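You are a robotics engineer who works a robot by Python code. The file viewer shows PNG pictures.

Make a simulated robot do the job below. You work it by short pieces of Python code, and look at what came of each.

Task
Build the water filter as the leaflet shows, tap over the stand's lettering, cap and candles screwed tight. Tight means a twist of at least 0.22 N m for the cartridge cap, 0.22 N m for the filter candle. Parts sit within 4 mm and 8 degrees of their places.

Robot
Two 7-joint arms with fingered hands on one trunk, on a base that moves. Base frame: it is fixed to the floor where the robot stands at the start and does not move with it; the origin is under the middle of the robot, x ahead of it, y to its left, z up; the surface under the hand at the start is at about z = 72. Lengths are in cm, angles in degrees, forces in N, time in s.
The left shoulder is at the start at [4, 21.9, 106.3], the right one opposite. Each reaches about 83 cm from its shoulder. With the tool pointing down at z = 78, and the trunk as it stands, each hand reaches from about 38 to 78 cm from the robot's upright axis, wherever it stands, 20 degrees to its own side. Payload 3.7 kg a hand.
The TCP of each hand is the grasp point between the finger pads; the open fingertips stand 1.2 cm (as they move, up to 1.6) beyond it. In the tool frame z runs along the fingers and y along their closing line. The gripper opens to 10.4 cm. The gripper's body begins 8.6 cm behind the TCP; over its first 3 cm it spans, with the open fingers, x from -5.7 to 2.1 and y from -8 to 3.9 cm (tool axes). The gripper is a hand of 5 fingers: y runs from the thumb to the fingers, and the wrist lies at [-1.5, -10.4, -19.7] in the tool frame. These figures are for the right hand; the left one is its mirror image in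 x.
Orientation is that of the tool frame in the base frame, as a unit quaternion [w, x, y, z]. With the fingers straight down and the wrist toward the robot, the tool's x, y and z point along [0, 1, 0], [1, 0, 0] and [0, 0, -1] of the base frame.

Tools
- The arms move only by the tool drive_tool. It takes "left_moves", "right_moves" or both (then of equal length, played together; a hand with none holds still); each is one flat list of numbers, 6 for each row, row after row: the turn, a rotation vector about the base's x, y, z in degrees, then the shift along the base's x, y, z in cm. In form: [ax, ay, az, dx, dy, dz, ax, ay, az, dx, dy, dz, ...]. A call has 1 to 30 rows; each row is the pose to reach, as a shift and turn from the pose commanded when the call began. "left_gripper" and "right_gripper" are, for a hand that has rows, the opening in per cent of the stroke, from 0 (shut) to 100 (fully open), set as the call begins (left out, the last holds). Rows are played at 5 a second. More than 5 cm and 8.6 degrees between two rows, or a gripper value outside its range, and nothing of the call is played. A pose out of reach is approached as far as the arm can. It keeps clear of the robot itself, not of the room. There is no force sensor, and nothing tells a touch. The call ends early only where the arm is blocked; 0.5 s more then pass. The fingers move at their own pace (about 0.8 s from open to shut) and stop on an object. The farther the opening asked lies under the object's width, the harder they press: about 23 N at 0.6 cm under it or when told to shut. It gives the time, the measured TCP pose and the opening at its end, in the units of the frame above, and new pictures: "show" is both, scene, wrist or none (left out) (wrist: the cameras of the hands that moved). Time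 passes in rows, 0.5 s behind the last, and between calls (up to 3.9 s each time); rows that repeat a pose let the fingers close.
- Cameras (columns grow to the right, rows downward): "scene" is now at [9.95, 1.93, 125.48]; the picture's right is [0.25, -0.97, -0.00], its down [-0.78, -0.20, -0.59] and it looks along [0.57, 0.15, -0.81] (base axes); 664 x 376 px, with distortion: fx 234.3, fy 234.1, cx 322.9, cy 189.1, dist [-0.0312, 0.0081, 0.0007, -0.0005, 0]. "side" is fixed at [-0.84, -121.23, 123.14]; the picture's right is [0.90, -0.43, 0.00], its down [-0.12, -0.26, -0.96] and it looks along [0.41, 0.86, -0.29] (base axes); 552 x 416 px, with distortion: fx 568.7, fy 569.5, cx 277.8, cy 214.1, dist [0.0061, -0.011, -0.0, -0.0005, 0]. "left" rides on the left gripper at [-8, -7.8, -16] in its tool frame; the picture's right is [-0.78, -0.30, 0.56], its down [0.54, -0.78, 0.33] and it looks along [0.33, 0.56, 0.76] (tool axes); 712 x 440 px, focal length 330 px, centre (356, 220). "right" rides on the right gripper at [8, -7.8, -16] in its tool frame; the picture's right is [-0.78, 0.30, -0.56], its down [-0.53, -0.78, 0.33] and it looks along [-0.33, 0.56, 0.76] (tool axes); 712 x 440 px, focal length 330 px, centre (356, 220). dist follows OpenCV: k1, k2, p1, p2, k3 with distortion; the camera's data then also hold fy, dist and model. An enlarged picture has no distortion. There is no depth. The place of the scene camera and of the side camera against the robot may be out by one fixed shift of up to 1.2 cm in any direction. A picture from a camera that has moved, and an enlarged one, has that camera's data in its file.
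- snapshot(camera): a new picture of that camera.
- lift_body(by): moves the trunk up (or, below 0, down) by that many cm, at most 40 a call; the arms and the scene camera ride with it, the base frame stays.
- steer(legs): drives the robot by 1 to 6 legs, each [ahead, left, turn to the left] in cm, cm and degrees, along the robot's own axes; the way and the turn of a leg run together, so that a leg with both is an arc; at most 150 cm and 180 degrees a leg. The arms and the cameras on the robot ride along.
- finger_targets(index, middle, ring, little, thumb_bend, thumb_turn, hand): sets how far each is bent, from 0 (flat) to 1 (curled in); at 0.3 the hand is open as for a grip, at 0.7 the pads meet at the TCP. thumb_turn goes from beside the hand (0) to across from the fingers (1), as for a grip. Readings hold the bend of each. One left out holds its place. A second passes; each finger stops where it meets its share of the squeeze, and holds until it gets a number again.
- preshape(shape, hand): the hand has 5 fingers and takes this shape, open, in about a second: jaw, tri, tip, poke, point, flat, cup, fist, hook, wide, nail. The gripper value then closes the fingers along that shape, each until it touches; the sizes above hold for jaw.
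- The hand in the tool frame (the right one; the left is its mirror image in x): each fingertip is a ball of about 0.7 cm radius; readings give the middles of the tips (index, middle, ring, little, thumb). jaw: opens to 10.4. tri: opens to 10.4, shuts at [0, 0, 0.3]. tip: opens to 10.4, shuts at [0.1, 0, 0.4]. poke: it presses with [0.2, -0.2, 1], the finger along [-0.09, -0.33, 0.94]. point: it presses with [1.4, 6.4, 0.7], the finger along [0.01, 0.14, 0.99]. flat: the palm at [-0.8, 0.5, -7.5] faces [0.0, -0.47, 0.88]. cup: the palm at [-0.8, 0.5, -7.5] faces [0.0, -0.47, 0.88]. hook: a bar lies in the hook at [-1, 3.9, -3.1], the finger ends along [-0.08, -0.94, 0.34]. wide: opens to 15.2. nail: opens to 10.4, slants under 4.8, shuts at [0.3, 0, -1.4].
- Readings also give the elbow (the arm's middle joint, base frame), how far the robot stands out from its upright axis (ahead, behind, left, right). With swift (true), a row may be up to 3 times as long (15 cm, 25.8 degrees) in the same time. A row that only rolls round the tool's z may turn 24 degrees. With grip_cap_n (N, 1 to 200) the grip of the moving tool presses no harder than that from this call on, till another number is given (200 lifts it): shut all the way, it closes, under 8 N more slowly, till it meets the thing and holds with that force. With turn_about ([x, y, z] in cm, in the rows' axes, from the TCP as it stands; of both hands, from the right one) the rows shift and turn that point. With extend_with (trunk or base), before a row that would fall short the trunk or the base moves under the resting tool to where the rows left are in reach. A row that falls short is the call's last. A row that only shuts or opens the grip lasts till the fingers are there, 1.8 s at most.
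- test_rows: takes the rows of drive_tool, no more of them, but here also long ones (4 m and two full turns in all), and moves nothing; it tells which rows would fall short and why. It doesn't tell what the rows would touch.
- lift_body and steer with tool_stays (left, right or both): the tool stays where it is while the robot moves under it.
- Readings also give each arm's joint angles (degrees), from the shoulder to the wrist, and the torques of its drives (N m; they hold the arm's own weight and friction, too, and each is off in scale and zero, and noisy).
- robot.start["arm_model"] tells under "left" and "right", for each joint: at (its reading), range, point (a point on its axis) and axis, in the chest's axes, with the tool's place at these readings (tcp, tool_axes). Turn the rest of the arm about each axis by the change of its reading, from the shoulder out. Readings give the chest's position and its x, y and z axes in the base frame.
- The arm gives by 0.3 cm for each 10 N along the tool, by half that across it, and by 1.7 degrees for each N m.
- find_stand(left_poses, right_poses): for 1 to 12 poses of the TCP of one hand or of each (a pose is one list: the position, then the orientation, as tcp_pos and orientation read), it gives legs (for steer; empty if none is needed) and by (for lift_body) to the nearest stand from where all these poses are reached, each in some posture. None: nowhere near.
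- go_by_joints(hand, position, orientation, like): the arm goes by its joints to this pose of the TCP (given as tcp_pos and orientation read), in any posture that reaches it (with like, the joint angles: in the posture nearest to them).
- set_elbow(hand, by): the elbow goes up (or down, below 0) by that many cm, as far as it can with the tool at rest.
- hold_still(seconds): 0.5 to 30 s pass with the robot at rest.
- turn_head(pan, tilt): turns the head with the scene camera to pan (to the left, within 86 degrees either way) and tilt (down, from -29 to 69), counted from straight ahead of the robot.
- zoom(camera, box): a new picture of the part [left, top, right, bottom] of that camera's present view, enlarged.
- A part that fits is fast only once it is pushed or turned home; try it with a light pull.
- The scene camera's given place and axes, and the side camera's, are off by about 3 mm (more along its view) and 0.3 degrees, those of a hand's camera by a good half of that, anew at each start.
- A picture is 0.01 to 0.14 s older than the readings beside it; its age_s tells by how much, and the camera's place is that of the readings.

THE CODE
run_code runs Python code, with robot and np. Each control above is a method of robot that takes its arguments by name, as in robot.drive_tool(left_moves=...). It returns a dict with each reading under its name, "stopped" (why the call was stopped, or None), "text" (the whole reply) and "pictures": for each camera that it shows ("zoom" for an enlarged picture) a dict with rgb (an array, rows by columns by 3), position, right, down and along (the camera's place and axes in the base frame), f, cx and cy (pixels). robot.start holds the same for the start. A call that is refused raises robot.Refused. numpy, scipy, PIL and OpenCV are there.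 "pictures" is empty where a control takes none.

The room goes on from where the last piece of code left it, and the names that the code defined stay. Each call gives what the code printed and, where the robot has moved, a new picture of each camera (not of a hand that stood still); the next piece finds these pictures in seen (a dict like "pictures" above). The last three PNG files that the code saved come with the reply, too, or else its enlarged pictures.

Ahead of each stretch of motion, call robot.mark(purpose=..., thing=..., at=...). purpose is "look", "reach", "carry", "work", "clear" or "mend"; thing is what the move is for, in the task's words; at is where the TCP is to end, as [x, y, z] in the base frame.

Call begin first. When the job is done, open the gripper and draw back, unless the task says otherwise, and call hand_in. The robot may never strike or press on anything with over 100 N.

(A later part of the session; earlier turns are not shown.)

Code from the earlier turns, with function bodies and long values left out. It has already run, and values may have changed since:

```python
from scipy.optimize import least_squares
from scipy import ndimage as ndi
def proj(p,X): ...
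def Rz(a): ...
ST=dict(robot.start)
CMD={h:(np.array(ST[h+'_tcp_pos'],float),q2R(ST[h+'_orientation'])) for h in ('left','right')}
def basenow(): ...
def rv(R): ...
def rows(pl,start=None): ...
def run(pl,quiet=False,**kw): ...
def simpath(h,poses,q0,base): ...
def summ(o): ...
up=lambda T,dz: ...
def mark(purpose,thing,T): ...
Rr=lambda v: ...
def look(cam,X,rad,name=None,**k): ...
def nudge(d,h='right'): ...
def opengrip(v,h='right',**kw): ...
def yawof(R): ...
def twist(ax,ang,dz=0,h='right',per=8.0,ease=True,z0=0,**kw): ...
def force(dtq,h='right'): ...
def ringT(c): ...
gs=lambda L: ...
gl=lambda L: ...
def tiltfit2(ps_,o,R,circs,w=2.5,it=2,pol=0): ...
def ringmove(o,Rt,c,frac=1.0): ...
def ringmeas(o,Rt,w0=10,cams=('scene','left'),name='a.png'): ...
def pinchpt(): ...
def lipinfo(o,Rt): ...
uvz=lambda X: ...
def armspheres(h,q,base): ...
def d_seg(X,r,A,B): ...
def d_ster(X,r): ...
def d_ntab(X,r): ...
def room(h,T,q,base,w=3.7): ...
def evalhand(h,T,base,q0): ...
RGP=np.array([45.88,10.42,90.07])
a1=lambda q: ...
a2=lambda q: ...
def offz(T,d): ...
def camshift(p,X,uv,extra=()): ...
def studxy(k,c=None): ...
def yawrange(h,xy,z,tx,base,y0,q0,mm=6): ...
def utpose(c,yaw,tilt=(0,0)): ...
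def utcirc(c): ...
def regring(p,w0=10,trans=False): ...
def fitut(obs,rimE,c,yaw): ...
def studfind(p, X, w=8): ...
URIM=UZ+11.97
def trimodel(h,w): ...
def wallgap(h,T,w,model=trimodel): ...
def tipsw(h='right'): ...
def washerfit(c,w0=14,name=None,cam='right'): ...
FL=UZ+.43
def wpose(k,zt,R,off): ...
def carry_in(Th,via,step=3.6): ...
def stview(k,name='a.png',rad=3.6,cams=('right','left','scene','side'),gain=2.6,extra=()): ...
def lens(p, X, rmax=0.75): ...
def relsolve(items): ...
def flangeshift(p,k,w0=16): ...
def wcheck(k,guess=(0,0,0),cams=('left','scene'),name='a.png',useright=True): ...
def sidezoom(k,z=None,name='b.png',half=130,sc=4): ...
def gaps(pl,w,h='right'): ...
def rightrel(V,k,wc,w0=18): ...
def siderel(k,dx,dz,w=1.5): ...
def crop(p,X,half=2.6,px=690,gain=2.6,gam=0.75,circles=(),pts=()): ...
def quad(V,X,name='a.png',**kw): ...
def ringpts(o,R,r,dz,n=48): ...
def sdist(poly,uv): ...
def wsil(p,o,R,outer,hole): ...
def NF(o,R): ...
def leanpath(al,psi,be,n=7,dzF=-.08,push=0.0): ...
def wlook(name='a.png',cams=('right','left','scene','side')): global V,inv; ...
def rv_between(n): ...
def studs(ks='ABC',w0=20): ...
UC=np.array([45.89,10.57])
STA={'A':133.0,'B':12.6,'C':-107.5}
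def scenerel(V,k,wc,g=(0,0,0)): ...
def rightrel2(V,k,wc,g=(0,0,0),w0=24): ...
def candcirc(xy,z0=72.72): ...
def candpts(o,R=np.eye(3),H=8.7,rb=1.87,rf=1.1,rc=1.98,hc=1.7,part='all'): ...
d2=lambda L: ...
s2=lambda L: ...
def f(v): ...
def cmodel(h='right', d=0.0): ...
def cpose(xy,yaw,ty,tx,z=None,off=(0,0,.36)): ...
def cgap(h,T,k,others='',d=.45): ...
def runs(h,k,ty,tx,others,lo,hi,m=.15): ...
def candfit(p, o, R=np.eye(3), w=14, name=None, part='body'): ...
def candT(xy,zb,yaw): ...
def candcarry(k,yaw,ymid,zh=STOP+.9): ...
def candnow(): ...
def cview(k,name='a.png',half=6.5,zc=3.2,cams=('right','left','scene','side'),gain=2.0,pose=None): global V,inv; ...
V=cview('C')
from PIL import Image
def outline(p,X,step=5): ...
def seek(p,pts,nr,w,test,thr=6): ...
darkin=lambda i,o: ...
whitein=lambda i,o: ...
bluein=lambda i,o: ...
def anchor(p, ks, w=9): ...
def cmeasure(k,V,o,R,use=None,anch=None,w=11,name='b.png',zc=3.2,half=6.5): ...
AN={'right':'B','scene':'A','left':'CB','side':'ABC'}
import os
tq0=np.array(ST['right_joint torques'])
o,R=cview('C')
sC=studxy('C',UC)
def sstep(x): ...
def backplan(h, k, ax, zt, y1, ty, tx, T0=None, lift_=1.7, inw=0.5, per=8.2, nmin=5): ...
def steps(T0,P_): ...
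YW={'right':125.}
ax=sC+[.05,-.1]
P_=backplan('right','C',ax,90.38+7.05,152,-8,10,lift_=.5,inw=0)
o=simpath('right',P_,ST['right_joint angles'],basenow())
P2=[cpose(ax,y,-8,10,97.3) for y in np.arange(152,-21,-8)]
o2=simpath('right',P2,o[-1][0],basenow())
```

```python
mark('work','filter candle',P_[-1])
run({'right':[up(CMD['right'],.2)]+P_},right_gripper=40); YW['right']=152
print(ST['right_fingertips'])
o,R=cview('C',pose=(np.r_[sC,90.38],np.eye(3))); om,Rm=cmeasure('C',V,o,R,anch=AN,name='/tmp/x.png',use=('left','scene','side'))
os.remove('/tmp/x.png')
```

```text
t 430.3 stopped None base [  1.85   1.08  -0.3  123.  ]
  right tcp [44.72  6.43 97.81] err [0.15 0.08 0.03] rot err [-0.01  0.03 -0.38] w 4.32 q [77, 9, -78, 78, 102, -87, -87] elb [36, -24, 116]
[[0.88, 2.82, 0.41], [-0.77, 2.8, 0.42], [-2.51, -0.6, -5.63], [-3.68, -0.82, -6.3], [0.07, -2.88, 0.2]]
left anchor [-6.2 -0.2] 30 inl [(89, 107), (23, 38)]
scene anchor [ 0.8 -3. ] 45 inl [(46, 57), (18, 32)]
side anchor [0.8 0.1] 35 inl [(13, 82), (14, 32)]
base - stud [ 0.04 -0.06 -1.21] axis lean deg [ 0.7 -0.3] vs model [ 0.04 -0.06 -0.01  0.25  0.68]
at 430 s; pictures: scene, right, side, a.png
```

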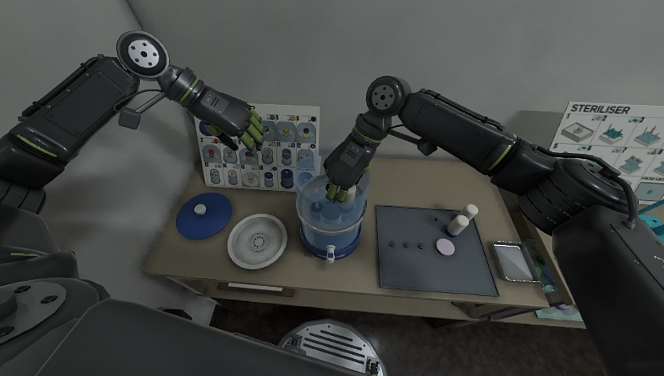

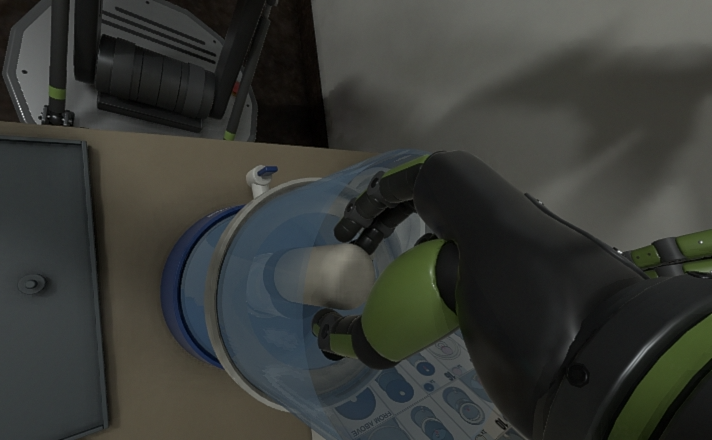

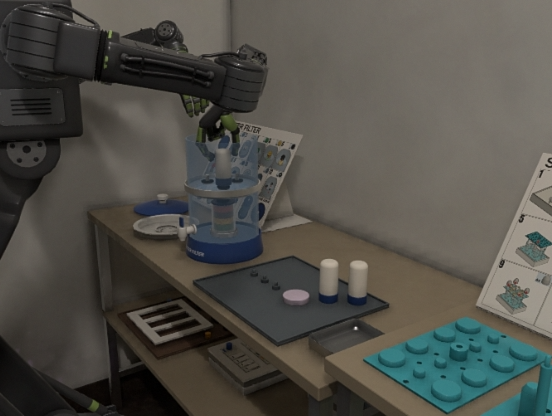

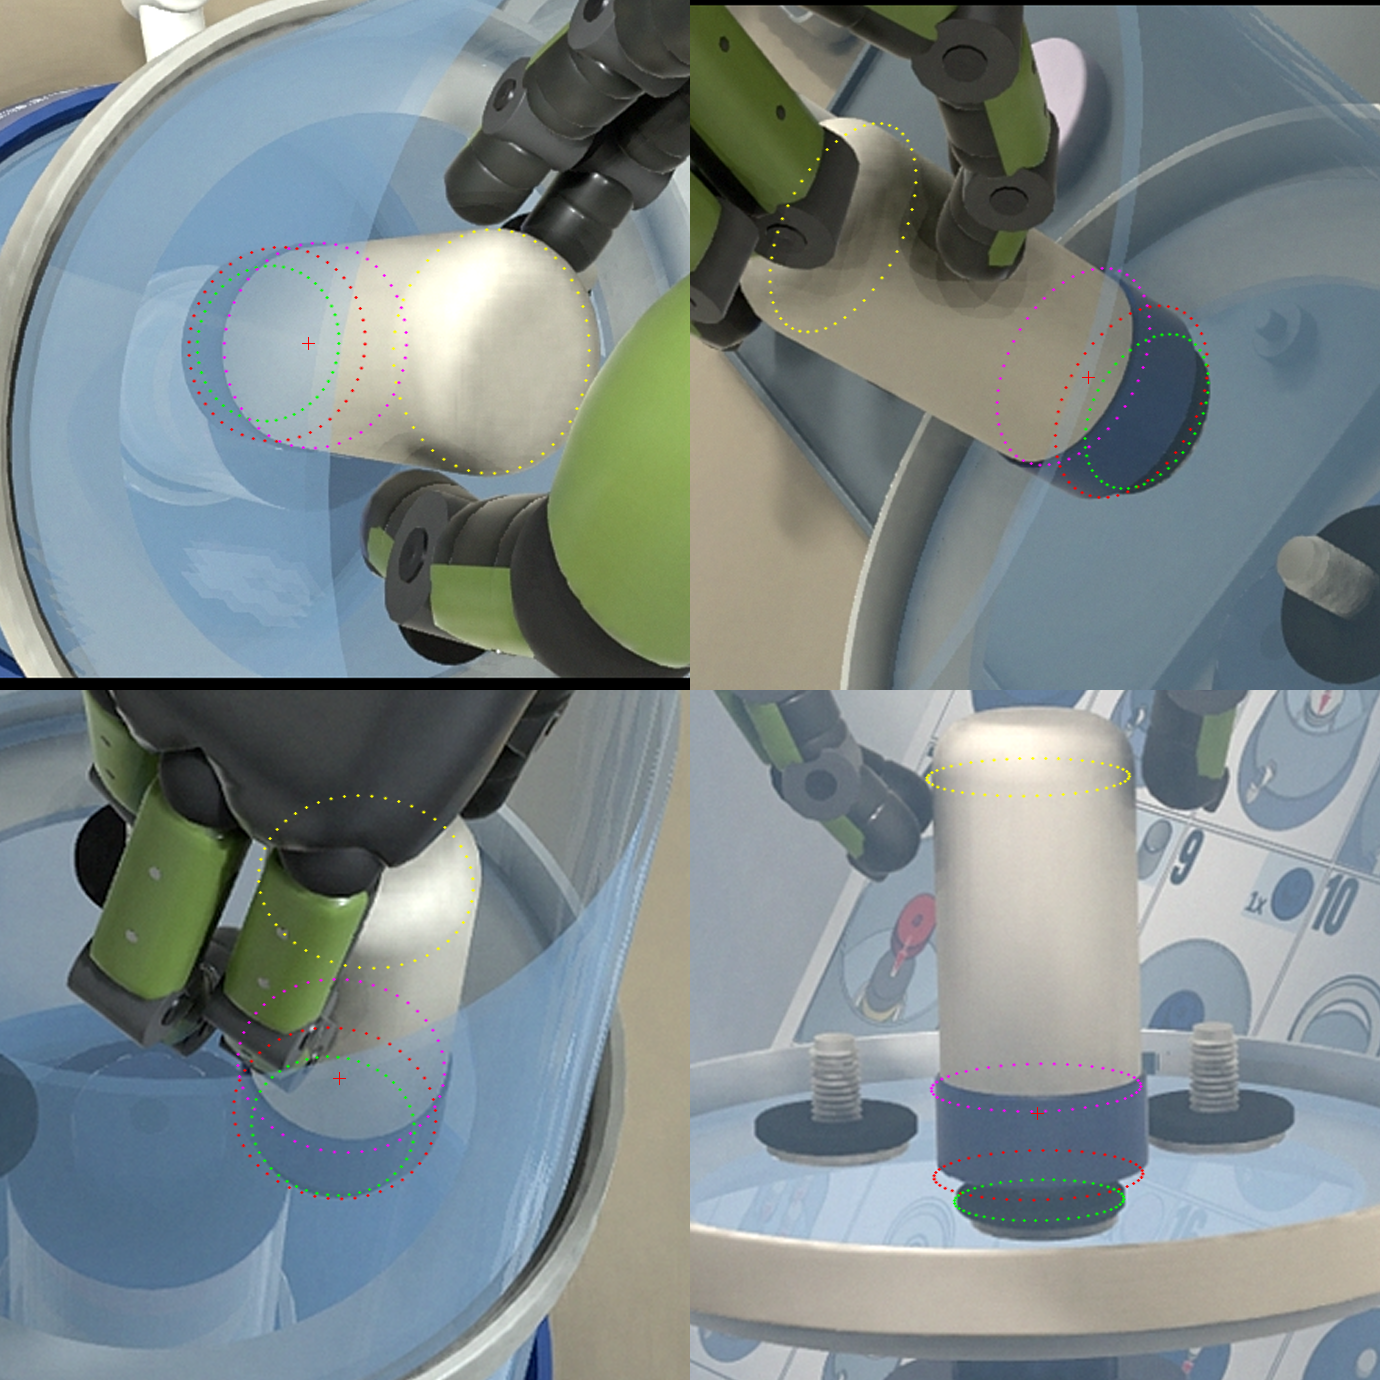

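```python
def gripaxis(h='right',Rc=2.33):
    X=np.array(tipsw(h))[:,:2]; s=least_squares(lambda v:np.r_[np.linalg.norm(X-v[:2],axis=1)-v[2],.3*(v[2]-Rc)],np.r_[CMD[h][0][:2],Rc]); return s.x
def stroke(h,ax,y1,push=.35,pitch=.14,per=8.2,**kw):
    T0=CMD[h]; ang=y1-YW[h]; n=int(np.ceil(abs(ang)/per))+1; w=np.ones(n); w[0]=w[-1]=.5; s=np.cumsum(w)/w.sum(); c=np.r_[ax[:2],0]; out=[]
    for i,t in enumerate(s):
        R=Rz(ang*t); out.append((c+R@(T0[0]-c)+np.array([0,0,-push*min(1,(i+1)/2)+pitch*ang*t/360]),R@T0[1]))
    YW[h]=y1; return run({h:out},**kw)
def tq(h='right'): return np.array(ST[h+'_joint torques'])
def sidegap(k,name='b.png'):
    X=np.r_[studxy(k,UC),FL+.36]; p=look('side',X+[0,0,1],3); return p
opengrip(0); g=gripaxis(); print(ST['right_fingertips'],ST['right_gripper_width'],g.round(2)); tq0=tq()
assert 2.2<g[2]<2.65 and np.linalg.norm(g[:2]-ax)<.4
mark('work','filter candle',cpose(g[:2],-16,-8,10,97.1))
stroke('right',g,-16)
print(ST['right_fingertips'],gripaxis().round(2))
o,R=cview('C',pose=(np.r_[sC,90.38],np.eye(3))); om,Rm=cmeasure('C',V,o,R,anch=AN,name='/tmp/x.png',use=('left','scene','side'))
os.remove('/tmp/x.png')
```

```text
[[0.91, 2.29, 0.41], [-0.9, 2.25, 0.36], [-2.5, -0.69, -5.62], [-3.56, -0.81, -6.17], [0.09, -2.52, 0.1]] 3.47 [44.67  6.37  2.42]
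t 436.2 stopped None base [  1.68   1.11  -0.3  123.02]
  right tcp [44.89  6.46 97.67] err [0.12 0.05 0.3 ] rot err [-0.36 -0.39  0.15] w 2.92 q [82, 1, -90, 92, 58, -105, 101] elb [37, -20, 119]
[[0.93, 2.07, 0.31], [-0.94, 2.03, 0.28], [-2.53, -0.35, -6.5], [-3.67, -0.65, -6.99], [-0.02, -2.46, 0.14]] [44.62  6.4   2.31]
left anchor [-2.9  3.1] 32 inl [(76, 95), (23, 40)]
scene anchor [-4.2 -4.2] 45 inl [(25, 59), (10, 31)]
side anchor [-1.6  0. ] 28 inl [(16, 75), (9, 32)]
base - stud [ 0.01 -0.03 -1.27] axis lean deg [ 1.  -0.1] vs model [ 0.01 -0.03 -0.07  0.07  1.03]
at 436 s; pictures: scene, right, side, a.png
```

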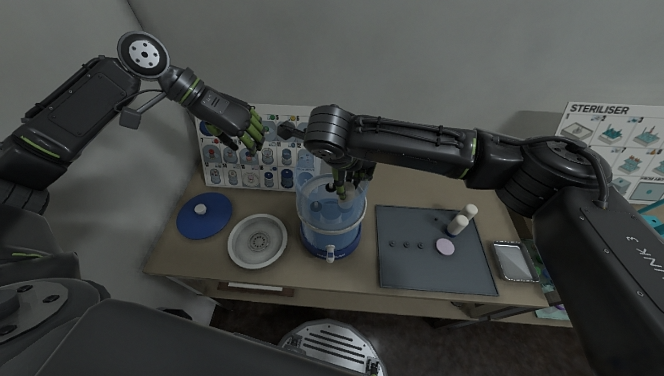

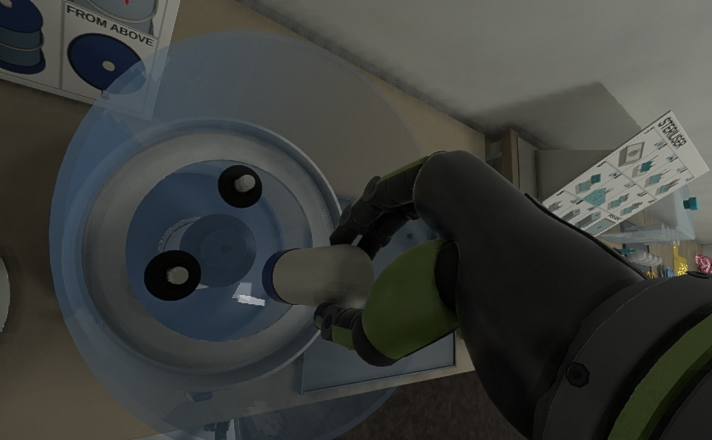

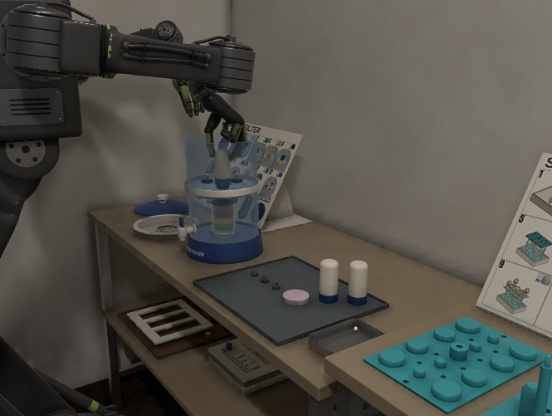

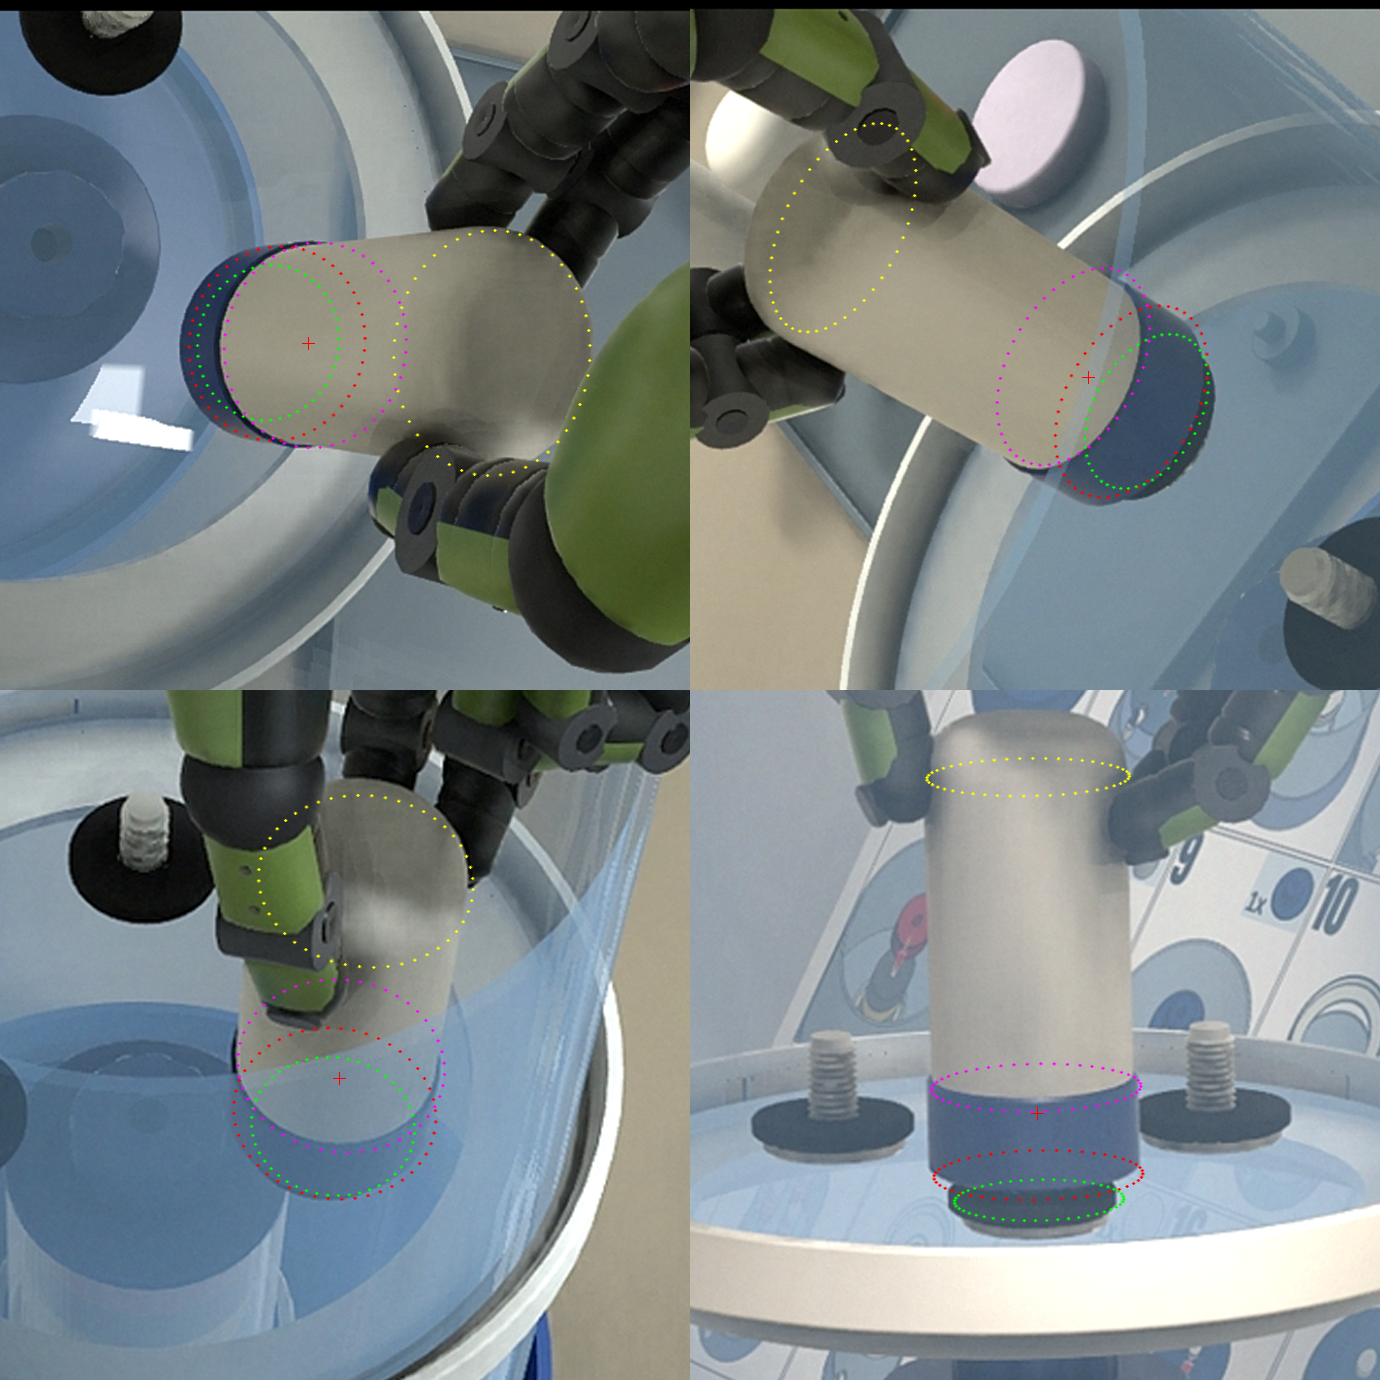

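```python
def tankfit(V,ks,c0=None,w=8,quiet_=False):
    # centre and turn of the upper tank from its washers
    D=[]
    for c,kk in ks.items():
        for k in kk:
            p=V[c]; s=np.r_[studxy(k,UC),FL+(.15 if c=='side' else 0)]; X=np.vstack([ringpts(s,np.eye(3),1.6,0),ringpts(s,np.eye(3),1.6,.36)])
            e=seek(p,*outline(p,X,3),w,darkin,3)
            if len(e)>8: D.append((c,p,X,e))
    def f(v):
        out=[]
        for c,p,X,e in D:
            Y=(X-np.r_[UC[:2],0])@Rz(v[2]).T+np.r_[UC[:2]+v[:2],0]; out.append(sdist(proj(p,Y),e))
        return np.concatenate(out)
    s=least_squares(f,[0,0,0],loss='cauchy',f_scale=.7,x_scale=[.1,.1,1]); 
    if not quiet_: print('tank shift',s.x[:2].round(2),'turn %.1f'%s.x[2],'B at %.1f'%(STA['B']+s.x[2]),'inl',int((np.abs(s.fun)<1).sum()),len(s.fun))
    return s.x
def collar(k,xy=None,name=None):
    # height of the candle's foot from the collar's upper edge in the side camera
    xy=studxy(k,UC) if xy is None else xy; p=look('side',np.r_[xy,FL+1.4],2); u=p['position'][:2]-xy; u/=np.linalg.norm(u); t=np.array([-u[1],u[0]])
    zz=np.arange(FL-.6,FL+3.6,.01); im=ndi.gaussian_filter(p['rgb'].astype(float),(.7,.7,0)); pr=0
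    for a in np.radians(np.linspace(-25,25,11)):
        q=proj(p,np.c_[np.tile(xy+1.88*(u*np.cos(a)+t*np.sin(a)),(len(zz),1)),zz])-.5; pr=pr+ndi.map_coordinates(im[...,0],[q[:,1],q[:,0]],order=1)/11
    g=pr[10:]-pr[:-10]; m=zz[5:-5]>FL+1.6; i=np.argmax(g*m); j=slice(i-8,i+9); ww=np.clip(g[j]-.5*g[i],0,None); z=(zz[5:-5][j]*ww).sum()/ww.sum()
    if name:
        im2,_=crop(p,np.r_[xy,FL+1.4],half=3.2,gain=2.2); Image.fromarray(im2).save(name)
    return z
print(collar('C',name='b.png')-1.7-.15-(FL+.36))
V={c:look(c,np.r_[UC[:2],FL],7) for c in ('scene','side','left','right')}
for ks in ({'scene':'AB','side':'AB'},{'scene':'AB'},{'right':'AB'},{'left':'B','side':'AB'}): tankfit(V,ks)
```

```text
0.5552811084656497
tank shift [0.1  0.16] turn -1.3 B at 11.3 inl 149 255
tank shift [0.11 0.16] turn -1.3 B at 11.3 inl 121 138
tank shift [-0.04  0.16] turn -1.4 B at 11.2 inl 138 202
tank shift [ 0.32 -0.38] turn 4.6 B at 17.2 inl 90 208
at 436 s; pictures: b.png
```

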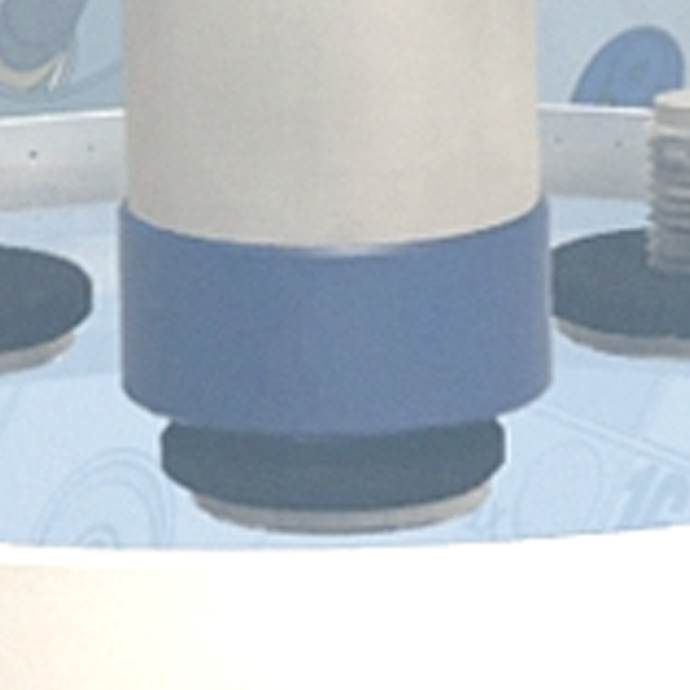

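```python
def stroke(h,ax,y1,push=.35,pitch=.14,per=8.2,to=None,**kw):
    T0=CMD[h]; ang=y1-YW[h]; n=int(np.ceil(abs(ang)/per))+1; w=np.ones(n); w[0]=w[-1]=.5; s=np.cumsum(w)/w.sum(); c=np.r_[ax[:2],0]; out=[]
    d=np.zeros(2) if to is None else np.array(to)-ax[:2]
    for i,t in enumerate(s):
        R=Rz(ang*t); out.append((c+R@(T0[0]-c)+np.r_[d*t,-push*min(1,(i+1)/2)+pitch*ang*t/360],R@T0[1]))
    YW[h]=y1; return run({h:out},**kw)
def gauge(k,xy=None): return collar(k,xy)-1.7-.15-(FL+.36)-.11
def recock(h,k,ax,gap,y0,ty,tx,w=40,dzt=6.95,others='',**kw):
    P_=backplan(h,k,ax,FL+.36+gap+dzt,y0,ty,tx,**kw); st=steps(CMD[h],P_); g=min(cgap(h,T,k,others) for T in P_)
    assert st[0]<8.6 and len(P_)<=30,st
    mark('work','filter candle',P_[-1]); run({h:P_},quiet=True,**{h+'_gripper':w}); YW[h]=y0
    opengrip(0,h); a=gripaxis(h); print('  regrip axis',a.round(2),'w',ST[h+'_gripper_width'],'min gap %.2f'%g,np.array(ST[h+'_fingertips'])[[0,1,4]].tolist())
    assert 2.15<a[2]<2.7 and np.linalg.norm(a[:2]-ax)<.5
    return a
def status(h,k,ks):
    global V
    V={c:look(c,np.r_[UC[:2],FL],7) for c in ks}; v=tankfit(V,ks); g=gauge(k); print('  gap %.3f'%g,'tips',np.array(ST[h+'_fingertips'])[[0,1,4]].tolist()); return g,v
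axC=np.array([44.62,6.45]); toC=np.array([44.82,6.27]); gap=.44
a=recock('right','C',axC,gap,152,-8,10)
mark('work','filter candle',cpose(toC,-16,-8,10,97.0)); stroke('right',a,-16,to=toC)
gap,v=status('right','C',{'scene':'AB','right':'AB'}); collar('C',name='b.png')
```

```text
regrip axis [44.77  6.52  2.4 ] w 3.4 min gap 0.64 [[0.92, 2.16, 0.51], [-0.91, 2.2, 0.4], [0.0, -2.56, 0.23]]
t 446.7 stopped None base [  1.75   1.26  -0.3  122.68]
  right tcp [44.99  6.6  97.36] err [-0.04  0.2   0.14] rot err [-0.42 -0.3   0.15] w 2.86 q [84, 1, -91, 92, 60, -104, 102] elb [37, -20, 120]
tank shift [0.09 0.06] turn 0.1 B at 12.7 inl 172 378
  gap 0.384 tips [[0.77, 2.02, 0.37], [-0.97, 1.99, 0.35], [-0.06, -2.45, 0.34]]
at 447 s; pictures: scene, side, b.png
```

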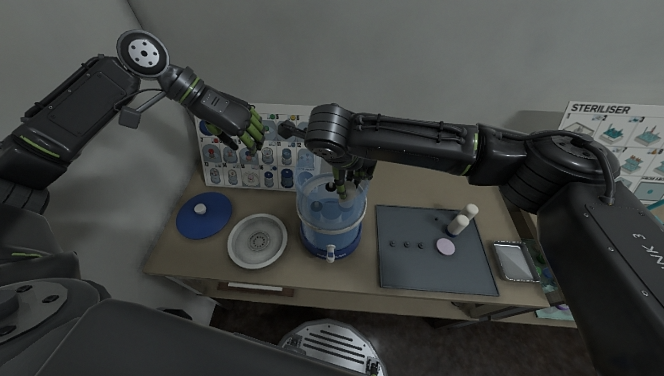

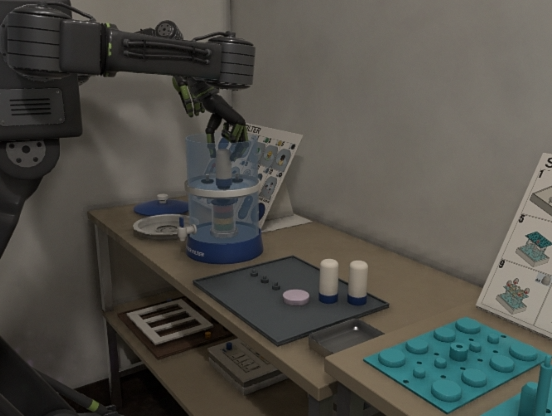

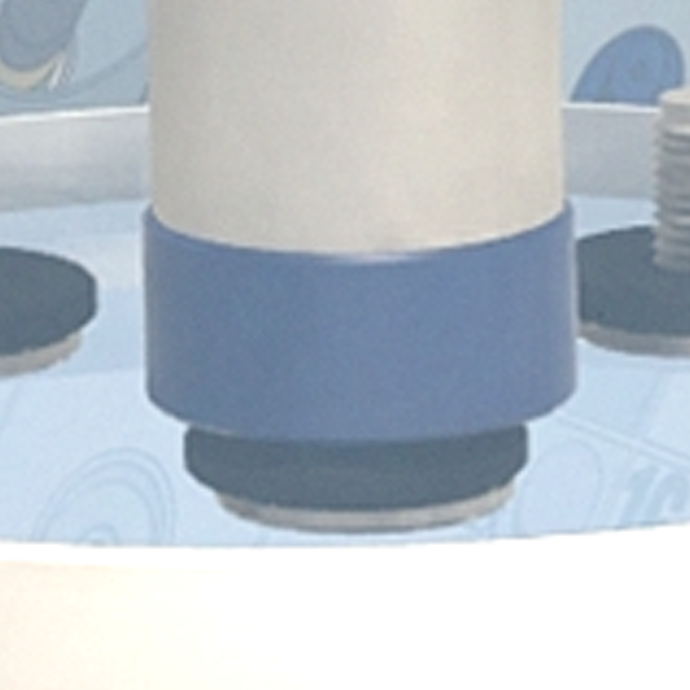

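```python
def free(h='right',lim=.35):
    F=np.array(ST[h+'_fingertips']); x=F[4,0]*(1 if h=='right' else -1); return x>-lim
for i in range(3):
    a=recock('right','C',np.array([44.75,6.36]),gap,152,-8,10)
    mark('work','filter candle',cpose(toC,-16,-8,10,FL+7.3+gap)); stroke('right',a,-16,to=toC)
    gap,v=status('right','C',{'scene':'AB'})
    if not free() or abs(v[2])>3: break
collar('C',name='b.png')
```

```text
regrip axis [44.7   6.2   2.39] w 3.23 min gap 0.48 [[0.93, 2.29, 0.37], [-0.93, 2.1, 0.34], [0.04, -2.45, 0.39]]
t 457.3 stopped None base [  1.64   1.2   -0.3  122.94]
  right tcp [45.07  6.17 97.45] err [0.19 0.04 0.29] rot err [-0.38 -0.24 -0.27] w 2.68 q [84, 1, -92, 92, 60, -104, 102] elb [37, -20, 120]
tank shift [-0.12  0.03] turn 4.9 B at 17.5 inl 77 96
  gap 0.279 tips [[0.96, 2.14, 0.35], [-0.9, 1.92, 0.37], [0.04, -2.42, 0.31]]
at 457 s; pictures: scene, right, side, b.png
```

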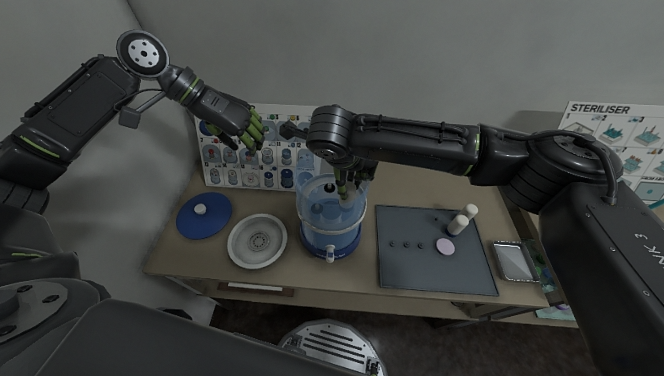

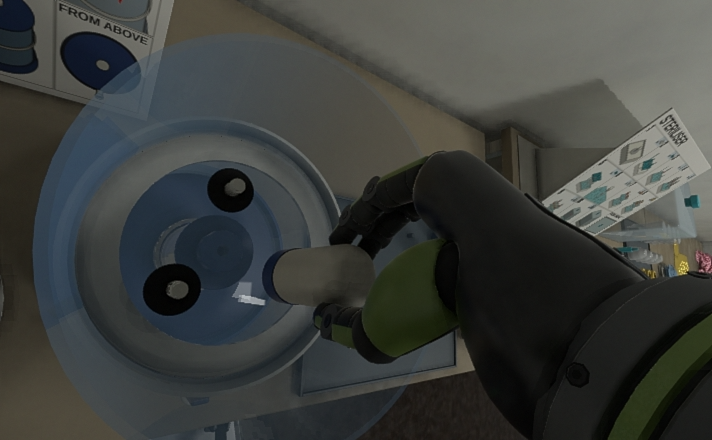

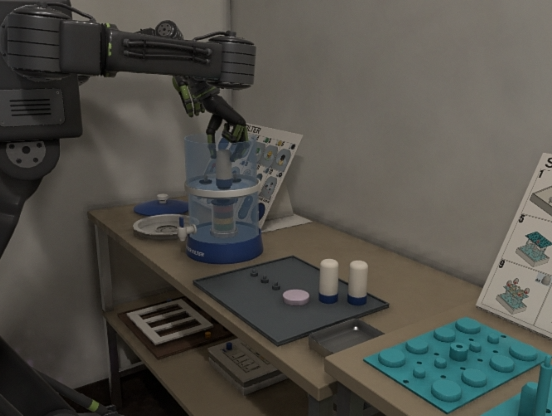

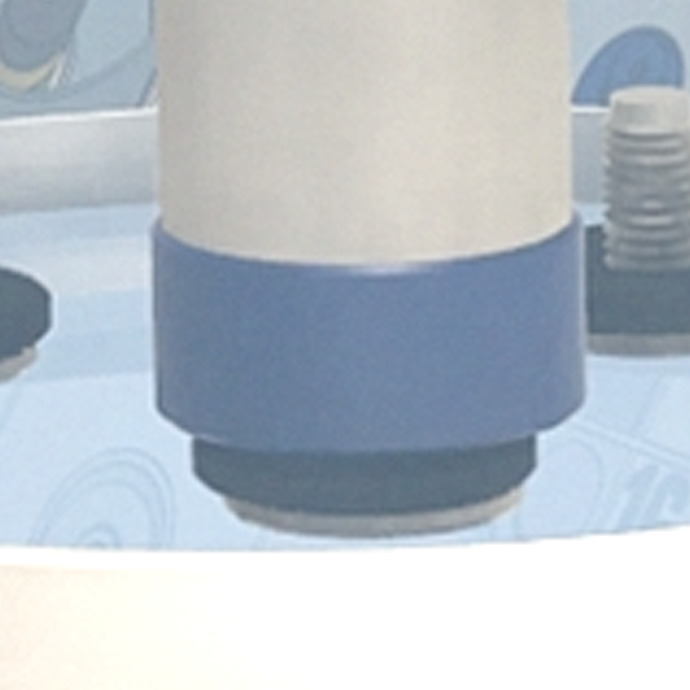

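```python
X=np.r_[UC[:2],93.0]
V={c:look(c,X,12) for c in ('side','scene','left','right')}
I=np.eye(3); cc=[ringpts(np.r_[UC[:2],URIM],I,8.8,0,120),ringpts(np.r_[RGP[:2],90.07],I,9.45,0,120)]+[ringpts(np.r_[studxy(k,UC),FL+.36],I,1.6,0) for k in 'ABC']
inv=quad(V,X,half=12,gain=2.0,gam=.9,circles=cc)
for ks in ({'scene':'AB'},{'right':'AB'},{'side':'ABC'},{'left':'BC'}): tankfit(V,ks,w=10)
print(force(tq()-tq0))
```

```text
tank shift [-0.15  0.02] turn 4.9 B at 17.5 inl 93 96
tank shift [-0.44  0.03] turn 5.5 B at 18.1 inl 64 75
tank shift [-0.22  0.07] turn 5.4 B at 18.0 inl 51 129
tank shift [-0.07 -0.12] turn 5.6 B at 18.2 inl 70 98
F [ 3.5  2.7 -8.7] T [-0.43 -0.32 -0.11] (+-0.07 on Tz)
at 457 s; pictures: a.png
```

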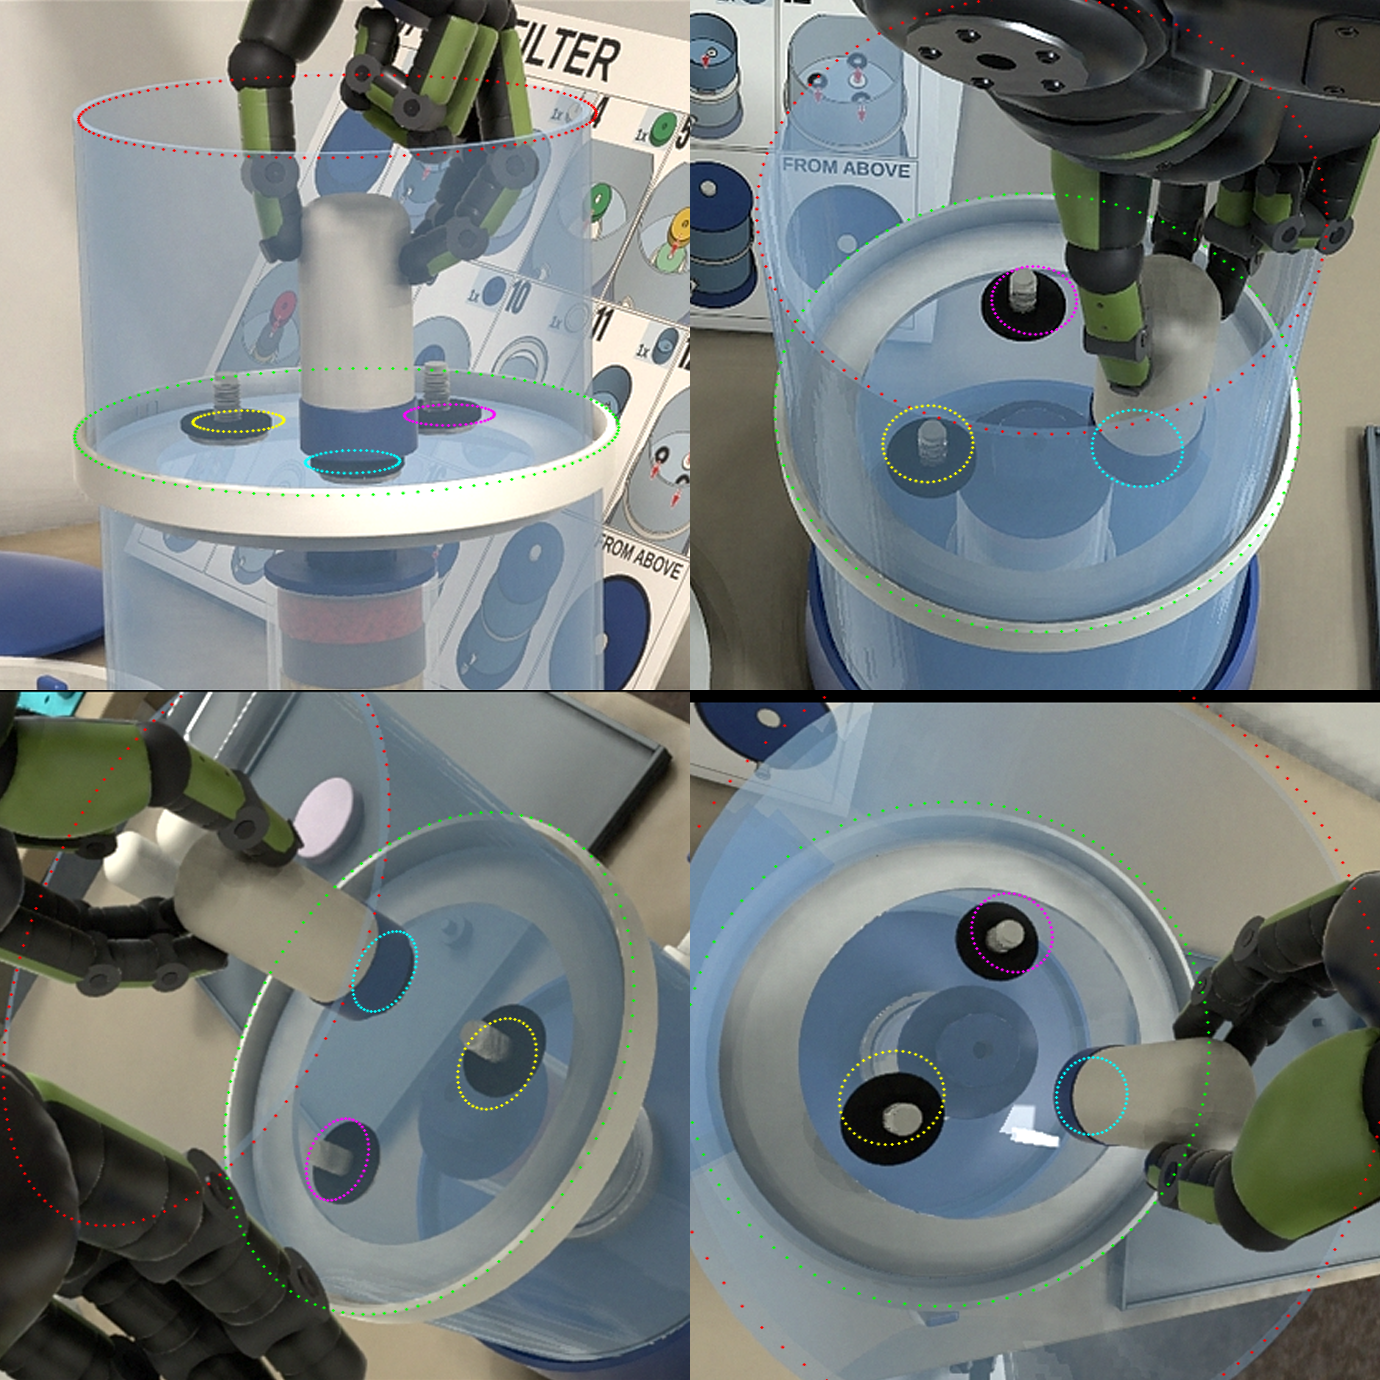

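```python
UC0=UC.copy(); STA0=dict(STA)
def tankupd(ks,w=10,apply=True):
    global UC,V
    V={c:look(c,np.r_[UC[:2],FL],7) for c in ks}; v=tankfit(V,ks,w=w,quiet_=True)
    if apply:
        UC=UC.copy(); UC[:2]+=v[:2]
        for k in STA: STA[k]+=v[2]
        print('  tank',UC[:2].round(2),'B %.1f'%STA['B'],'step',v.round(2))
    return v
KS={'scene':'AB','side':'AB'}
tankupd({'scene':'AB','side':'AB','right':'AB'})
def recock(h,k,ax,gap,y0,ty,tx,w=40,dzt=6.95,others='',ks=None,**kw):
    P_=backplan(h,k,ax,FL+.36+gap+dzt,y0,ty,tx,**kw); st=steps(CMD[h],P_); g=min(cgap(h,T,k,others) for T in P_)
    assert st[0]<8.6 and len(P_)<=30,st
    mark('work','filter candle',P_[-1]); run({h:P_},quiet=True,**{h+'_gripper':w}); YW[h]=y0
    if ks: tankupd(ks)
    opengrip(0,h); a=gripaxis(h); print('  regrip axis',a.round(2),'w',ST[h+'_gripper_width'],'min gap %.2f'%g,np.array(ST[h+'_fingertips'])[[0,1,4]].tolist())
    assert 2.15<a[2]<2.7 and np.linalg.norm(a[:2]-ax)<.5
    return a
def after(h,k,ks):
    tankupd(ks); g=gauge(k); print('  gap %.3f'%g,'tips',np.array(ST[h+'_fingertips'])[[0,1,4]].tolist()); return g
toC=np.array([44.72,6.32])
for i in range(2):
    a=recock('right','C',np.array([44.72,6.3]),gap,152,-8,10,ks={'scene':'A','side':'AB','left':'B'})
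    mark('work','filter candle',cpose(toC,-16,-8,10,FL+7.3+gap)); stroke('right',a,-16,to=toC)
    gap=after('right','C',KS)
    if not free() or abs(STA['B']-14.6)>5: break
collar('C',name='b.png')
```

```text
tank [45.73 10.58] B 17.3 step [-0.16  0.01  4.66]
  tank [45.73 10.64] B 16.8 step [-0.    0.05 -0.48]
  regrip axis [44.73  6.19  2.26] w 2.68 min gap 0.28 [[0.86, 2.12, 0.4], [-0.94, 1.96, 0.44], [-0.06, -2.37, 0.25]]
t 468.2 stopped None base [  1.74   1.25  -0.3  122.62]
  right tcp [45.    6.41 97.34] err [0.17 0.17 0.29] rot err [-0.31 -0.65  0.09] w 2.7 q [85, 1, -92, 92, 60, -103, 103] elb [37, -20, 120]
  tank [45.72 10.63] B 16.8 step [-0.01 -0.    0.05]
  gap 0.197 tips [[0.86, 2.12, 0.4], [-0.94, 1.96, 0.44], [-0.15, -2.39, 0.29]]
  tank [45.72 10.63] B 16.6 step [ 0.    0.   -0.27]
  regrip axis [44.77  6.45  2.29] w 2.97 min gap 0.32 [[0.84, 2.17, 0.44], [-0.83, 2.23, 0.35], [0.14, -2.28, 0.27]]
t 479.5 stopped None base [  1.85   1.16  -0.3  123.1 ]
  right tcp [44.89  6.66 97.13] err [0.08 0.16 0.16] rot err [-0.14 -0.36 -0.2 ] w 2.86 q [84, 1, -92, 92, 59, -103, 103] elb [37, -20, 120]
  tank [45.78 10.84] B 15.6 step [ 0.06  0.21 -0.91]
  gap 0.133 tips [[0.85, 2.08, 0.41], [-0.93, 2.06, 0.32], [0.0, -2.41, 0.32]]
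at 480 s; pictures: scene, right, side, b.png
```

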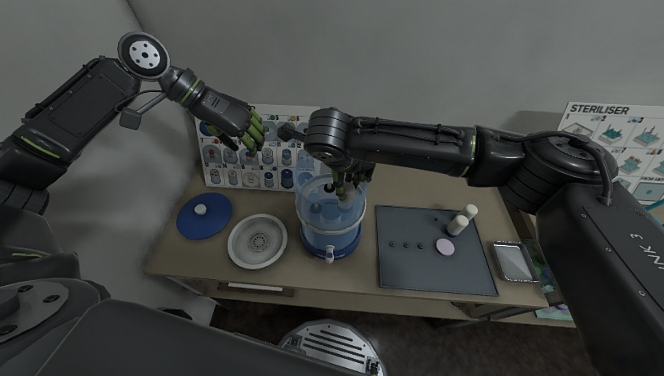

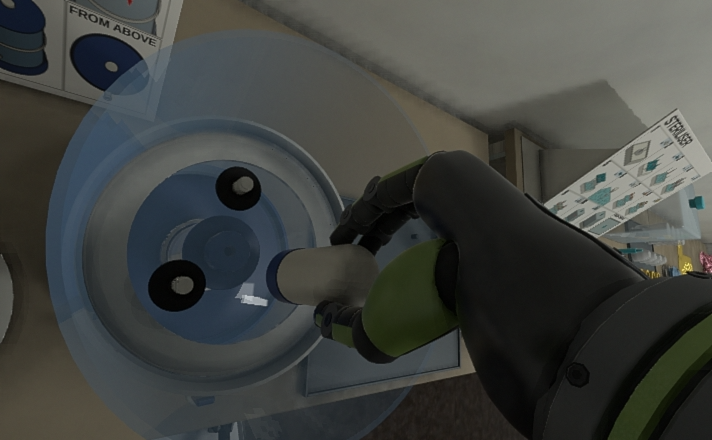

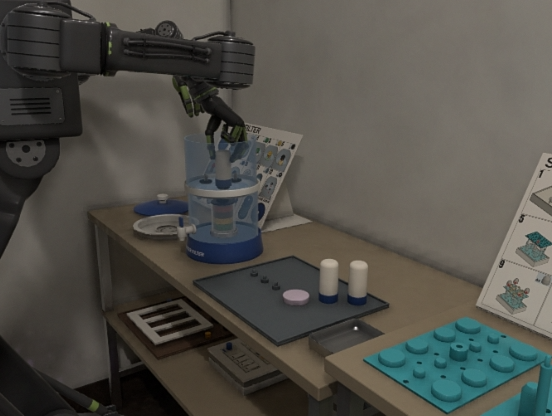

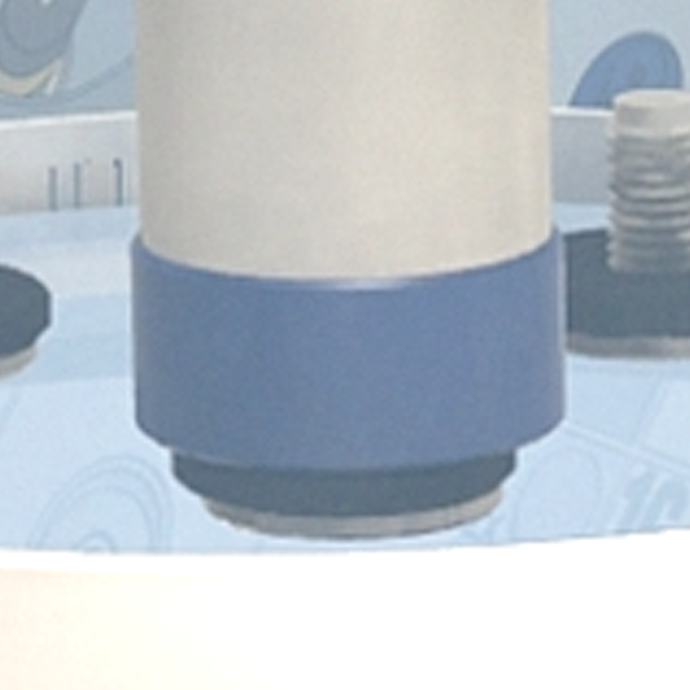

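```python
KB={'scene':'A','side':'AB','left':'B'}
toC=np.array([44.72,6.28])
a=recock('right','C',np.array([44.72,6.4]),gap,152,-8,10,ks=KB)
mark('work','filter candle',cpose(toC,-16,-8,10,FL+7.3+gap)); stroke('right',a,-16,to=toC)
gap=after('right','C',KS)
assert free()
a=recock('right','C',np.array([44.72,6.3]),gap,152,-8,10,ks=KB); tq0=tq()
mark('work','filter candle',cpose(toC,70,-8,10,FL+7.3+gap)); stroke('right',a,70,push=.55)
gap=after('right','C',{'scene':'A','side':'AB'}); print(force(tq()-tq0))
collar('C',name='b.png')
```

```text
tank [45.72 10.76] B 17.8 step [-0.06 -0.07  2.17]
  regrip axis [45.07  6.39  2.36] w 2.94 min gap 0.24 [[0.91, 1.86, 0.38], [-0.94, 1.94, 0.38], [-0.03, -2.72, 0.27]]
t 490.1 stopped None base [  1.81   1.23  -0.29 123.06]
  right tcp [45.34  6.53 97.07] err [0.21 0.15 0.16] rot err [-0.04 -0.43  0.12] w 2.6 q [83, 1, -91, 91, 58, -104, 101] elb [37, -20, 119]
  tank [45.73 10.75] B 17.8 step [ 0.   -0.01 -0.01]
  gap 0.063 tips [[0.75, 1.92, 0.4], [-0.99, 1.86, 0.37], [0.09, -2.58, 0.31]]
  tank [45.62 10.47] B 17.1 step [-0.1  -0.28 -0.71]
  regrip axis [44.8   6.16  2.34] w 3.13 min gap 0.17 [[0.78, 2.15, 0.41], [-0.91, 1.99, 0.44], [0.02, -2.53, 0.29]]
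t 498.3 stopped None base [  1.71   1.1   -0.3  123.22]
  right tcp [45.03  6.53 97.15] err [0.12 0.19 0.48] rot err [ 0.48 -0.41 -0.1 ] w 2.73 q [84, 17, -92, 101, 68, -63, 16] elb [36, -28, 120]
  tank [45.74 10.68] B 18.1 step [0.12 0.21 0.99]
  gap 0.010 tips [[0.94, 1.99, 0.44], [-0.95, 1.93, 0.29], [0.07, -2.48, 0.37]]
F [  3.    2.8 -12.3] T [-0.14 -0.26 -0.26] (+-0.07 on Tz)
at 498 s; pictures: scene, right, side, b.png
```

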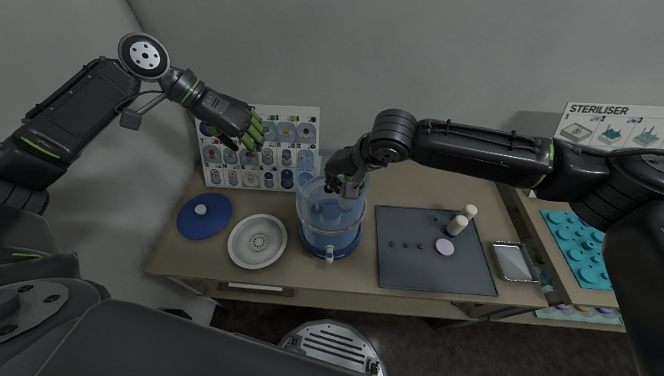

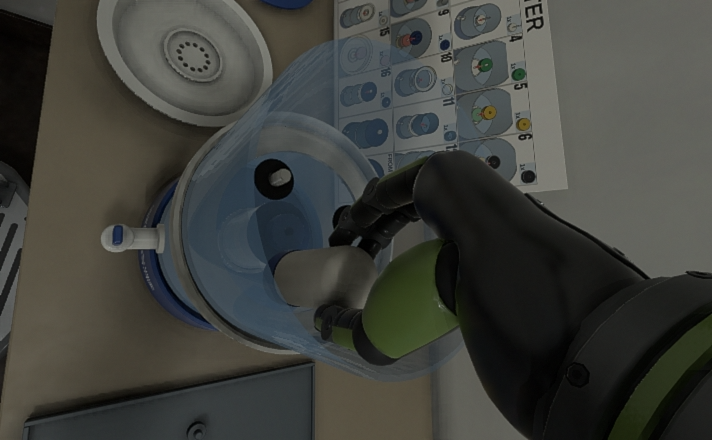

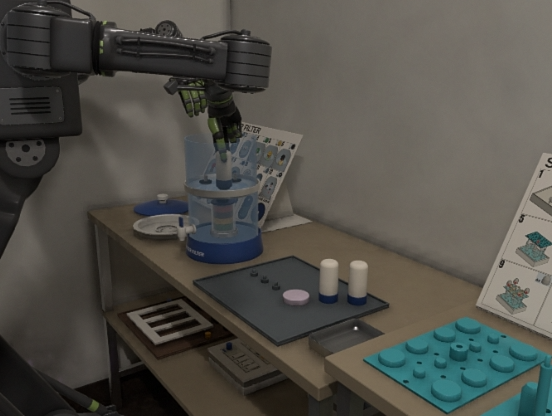

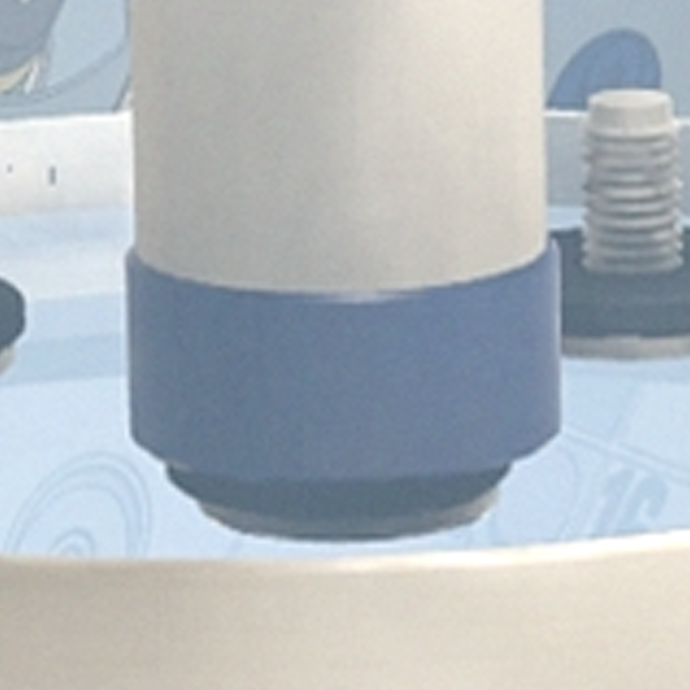

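```python
def tstep(h,a,d,push=0,ks=None,k='C',per=8.2):
    t0=tq(h); stroke(h,a,YW[h]-d,push=push,per=per); print('  yaw',YW[h],force(tq(h)-t0,h),'tips',np.array(ST[h+'_fingertips'])[[0,1,4]].tolist(),'gap %.3f'%gauge(k))
    if ks: tankupd(ks)
mark('work','filter candle',cpose(a[:2],20,-8,10,FL+7.0))
for i in range(2):
    tstep('right',a,28,push=.25 if i==0 else 0,ks={'scene':'A','side':'AB'})
    if not free(lim=.3): break
collar('C',name='b.png')
```

```text
t 499.6 stopped None base [  1.64   1.24  -0.3  122.98]
  right tcp [45.08  6.63 97.01] err [0.1  0.37 0.6 ] rot err [ 0.57 -0.59  0.32] w 2.73 q [84, 14, -92, 103, 57, -75, 50] elb [36, -27, 120]
  yaw 42 F [ 1.   1.1 -5.1] T [ 0.09 -0.03 -0.07] (+-0.07 on Tz) tips [[0.88, 1.87, 0.33], [-0.95, 1.93, 0.29], [-0.18, -2.47, 0.3]] gap -0.013
  tank [45.73 10.66] B 17.6 step [-0.01 -0.02 -0.45]
t 501.1 stopped None base [  1.65   1.27  -0.3  122.98]
  right tcp [45.21  6.32 96.98] err [0.2  0.15 0.58] rot err [ 0.29 -0.43  0.44] w 2.65 q [82, 8, -91, 100, 54, -90, 76] elb [37, -23, 119]
  yaw 14 F [ 0.3 -1.8  2.5] T [ 0.03  0.17 -0.09] (+-0.07 on Tz) tips [[1.0, 1.85, 0.31], [-0.82, 1.93, 0.3], [-0.29, -2.51, 0.31]] gap 0.015
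  tank [45.55 10.28] B 11.2 step [-0.18 -0.37 -6.44]
at 501 s; pictures: scene, right, side, b.png
```

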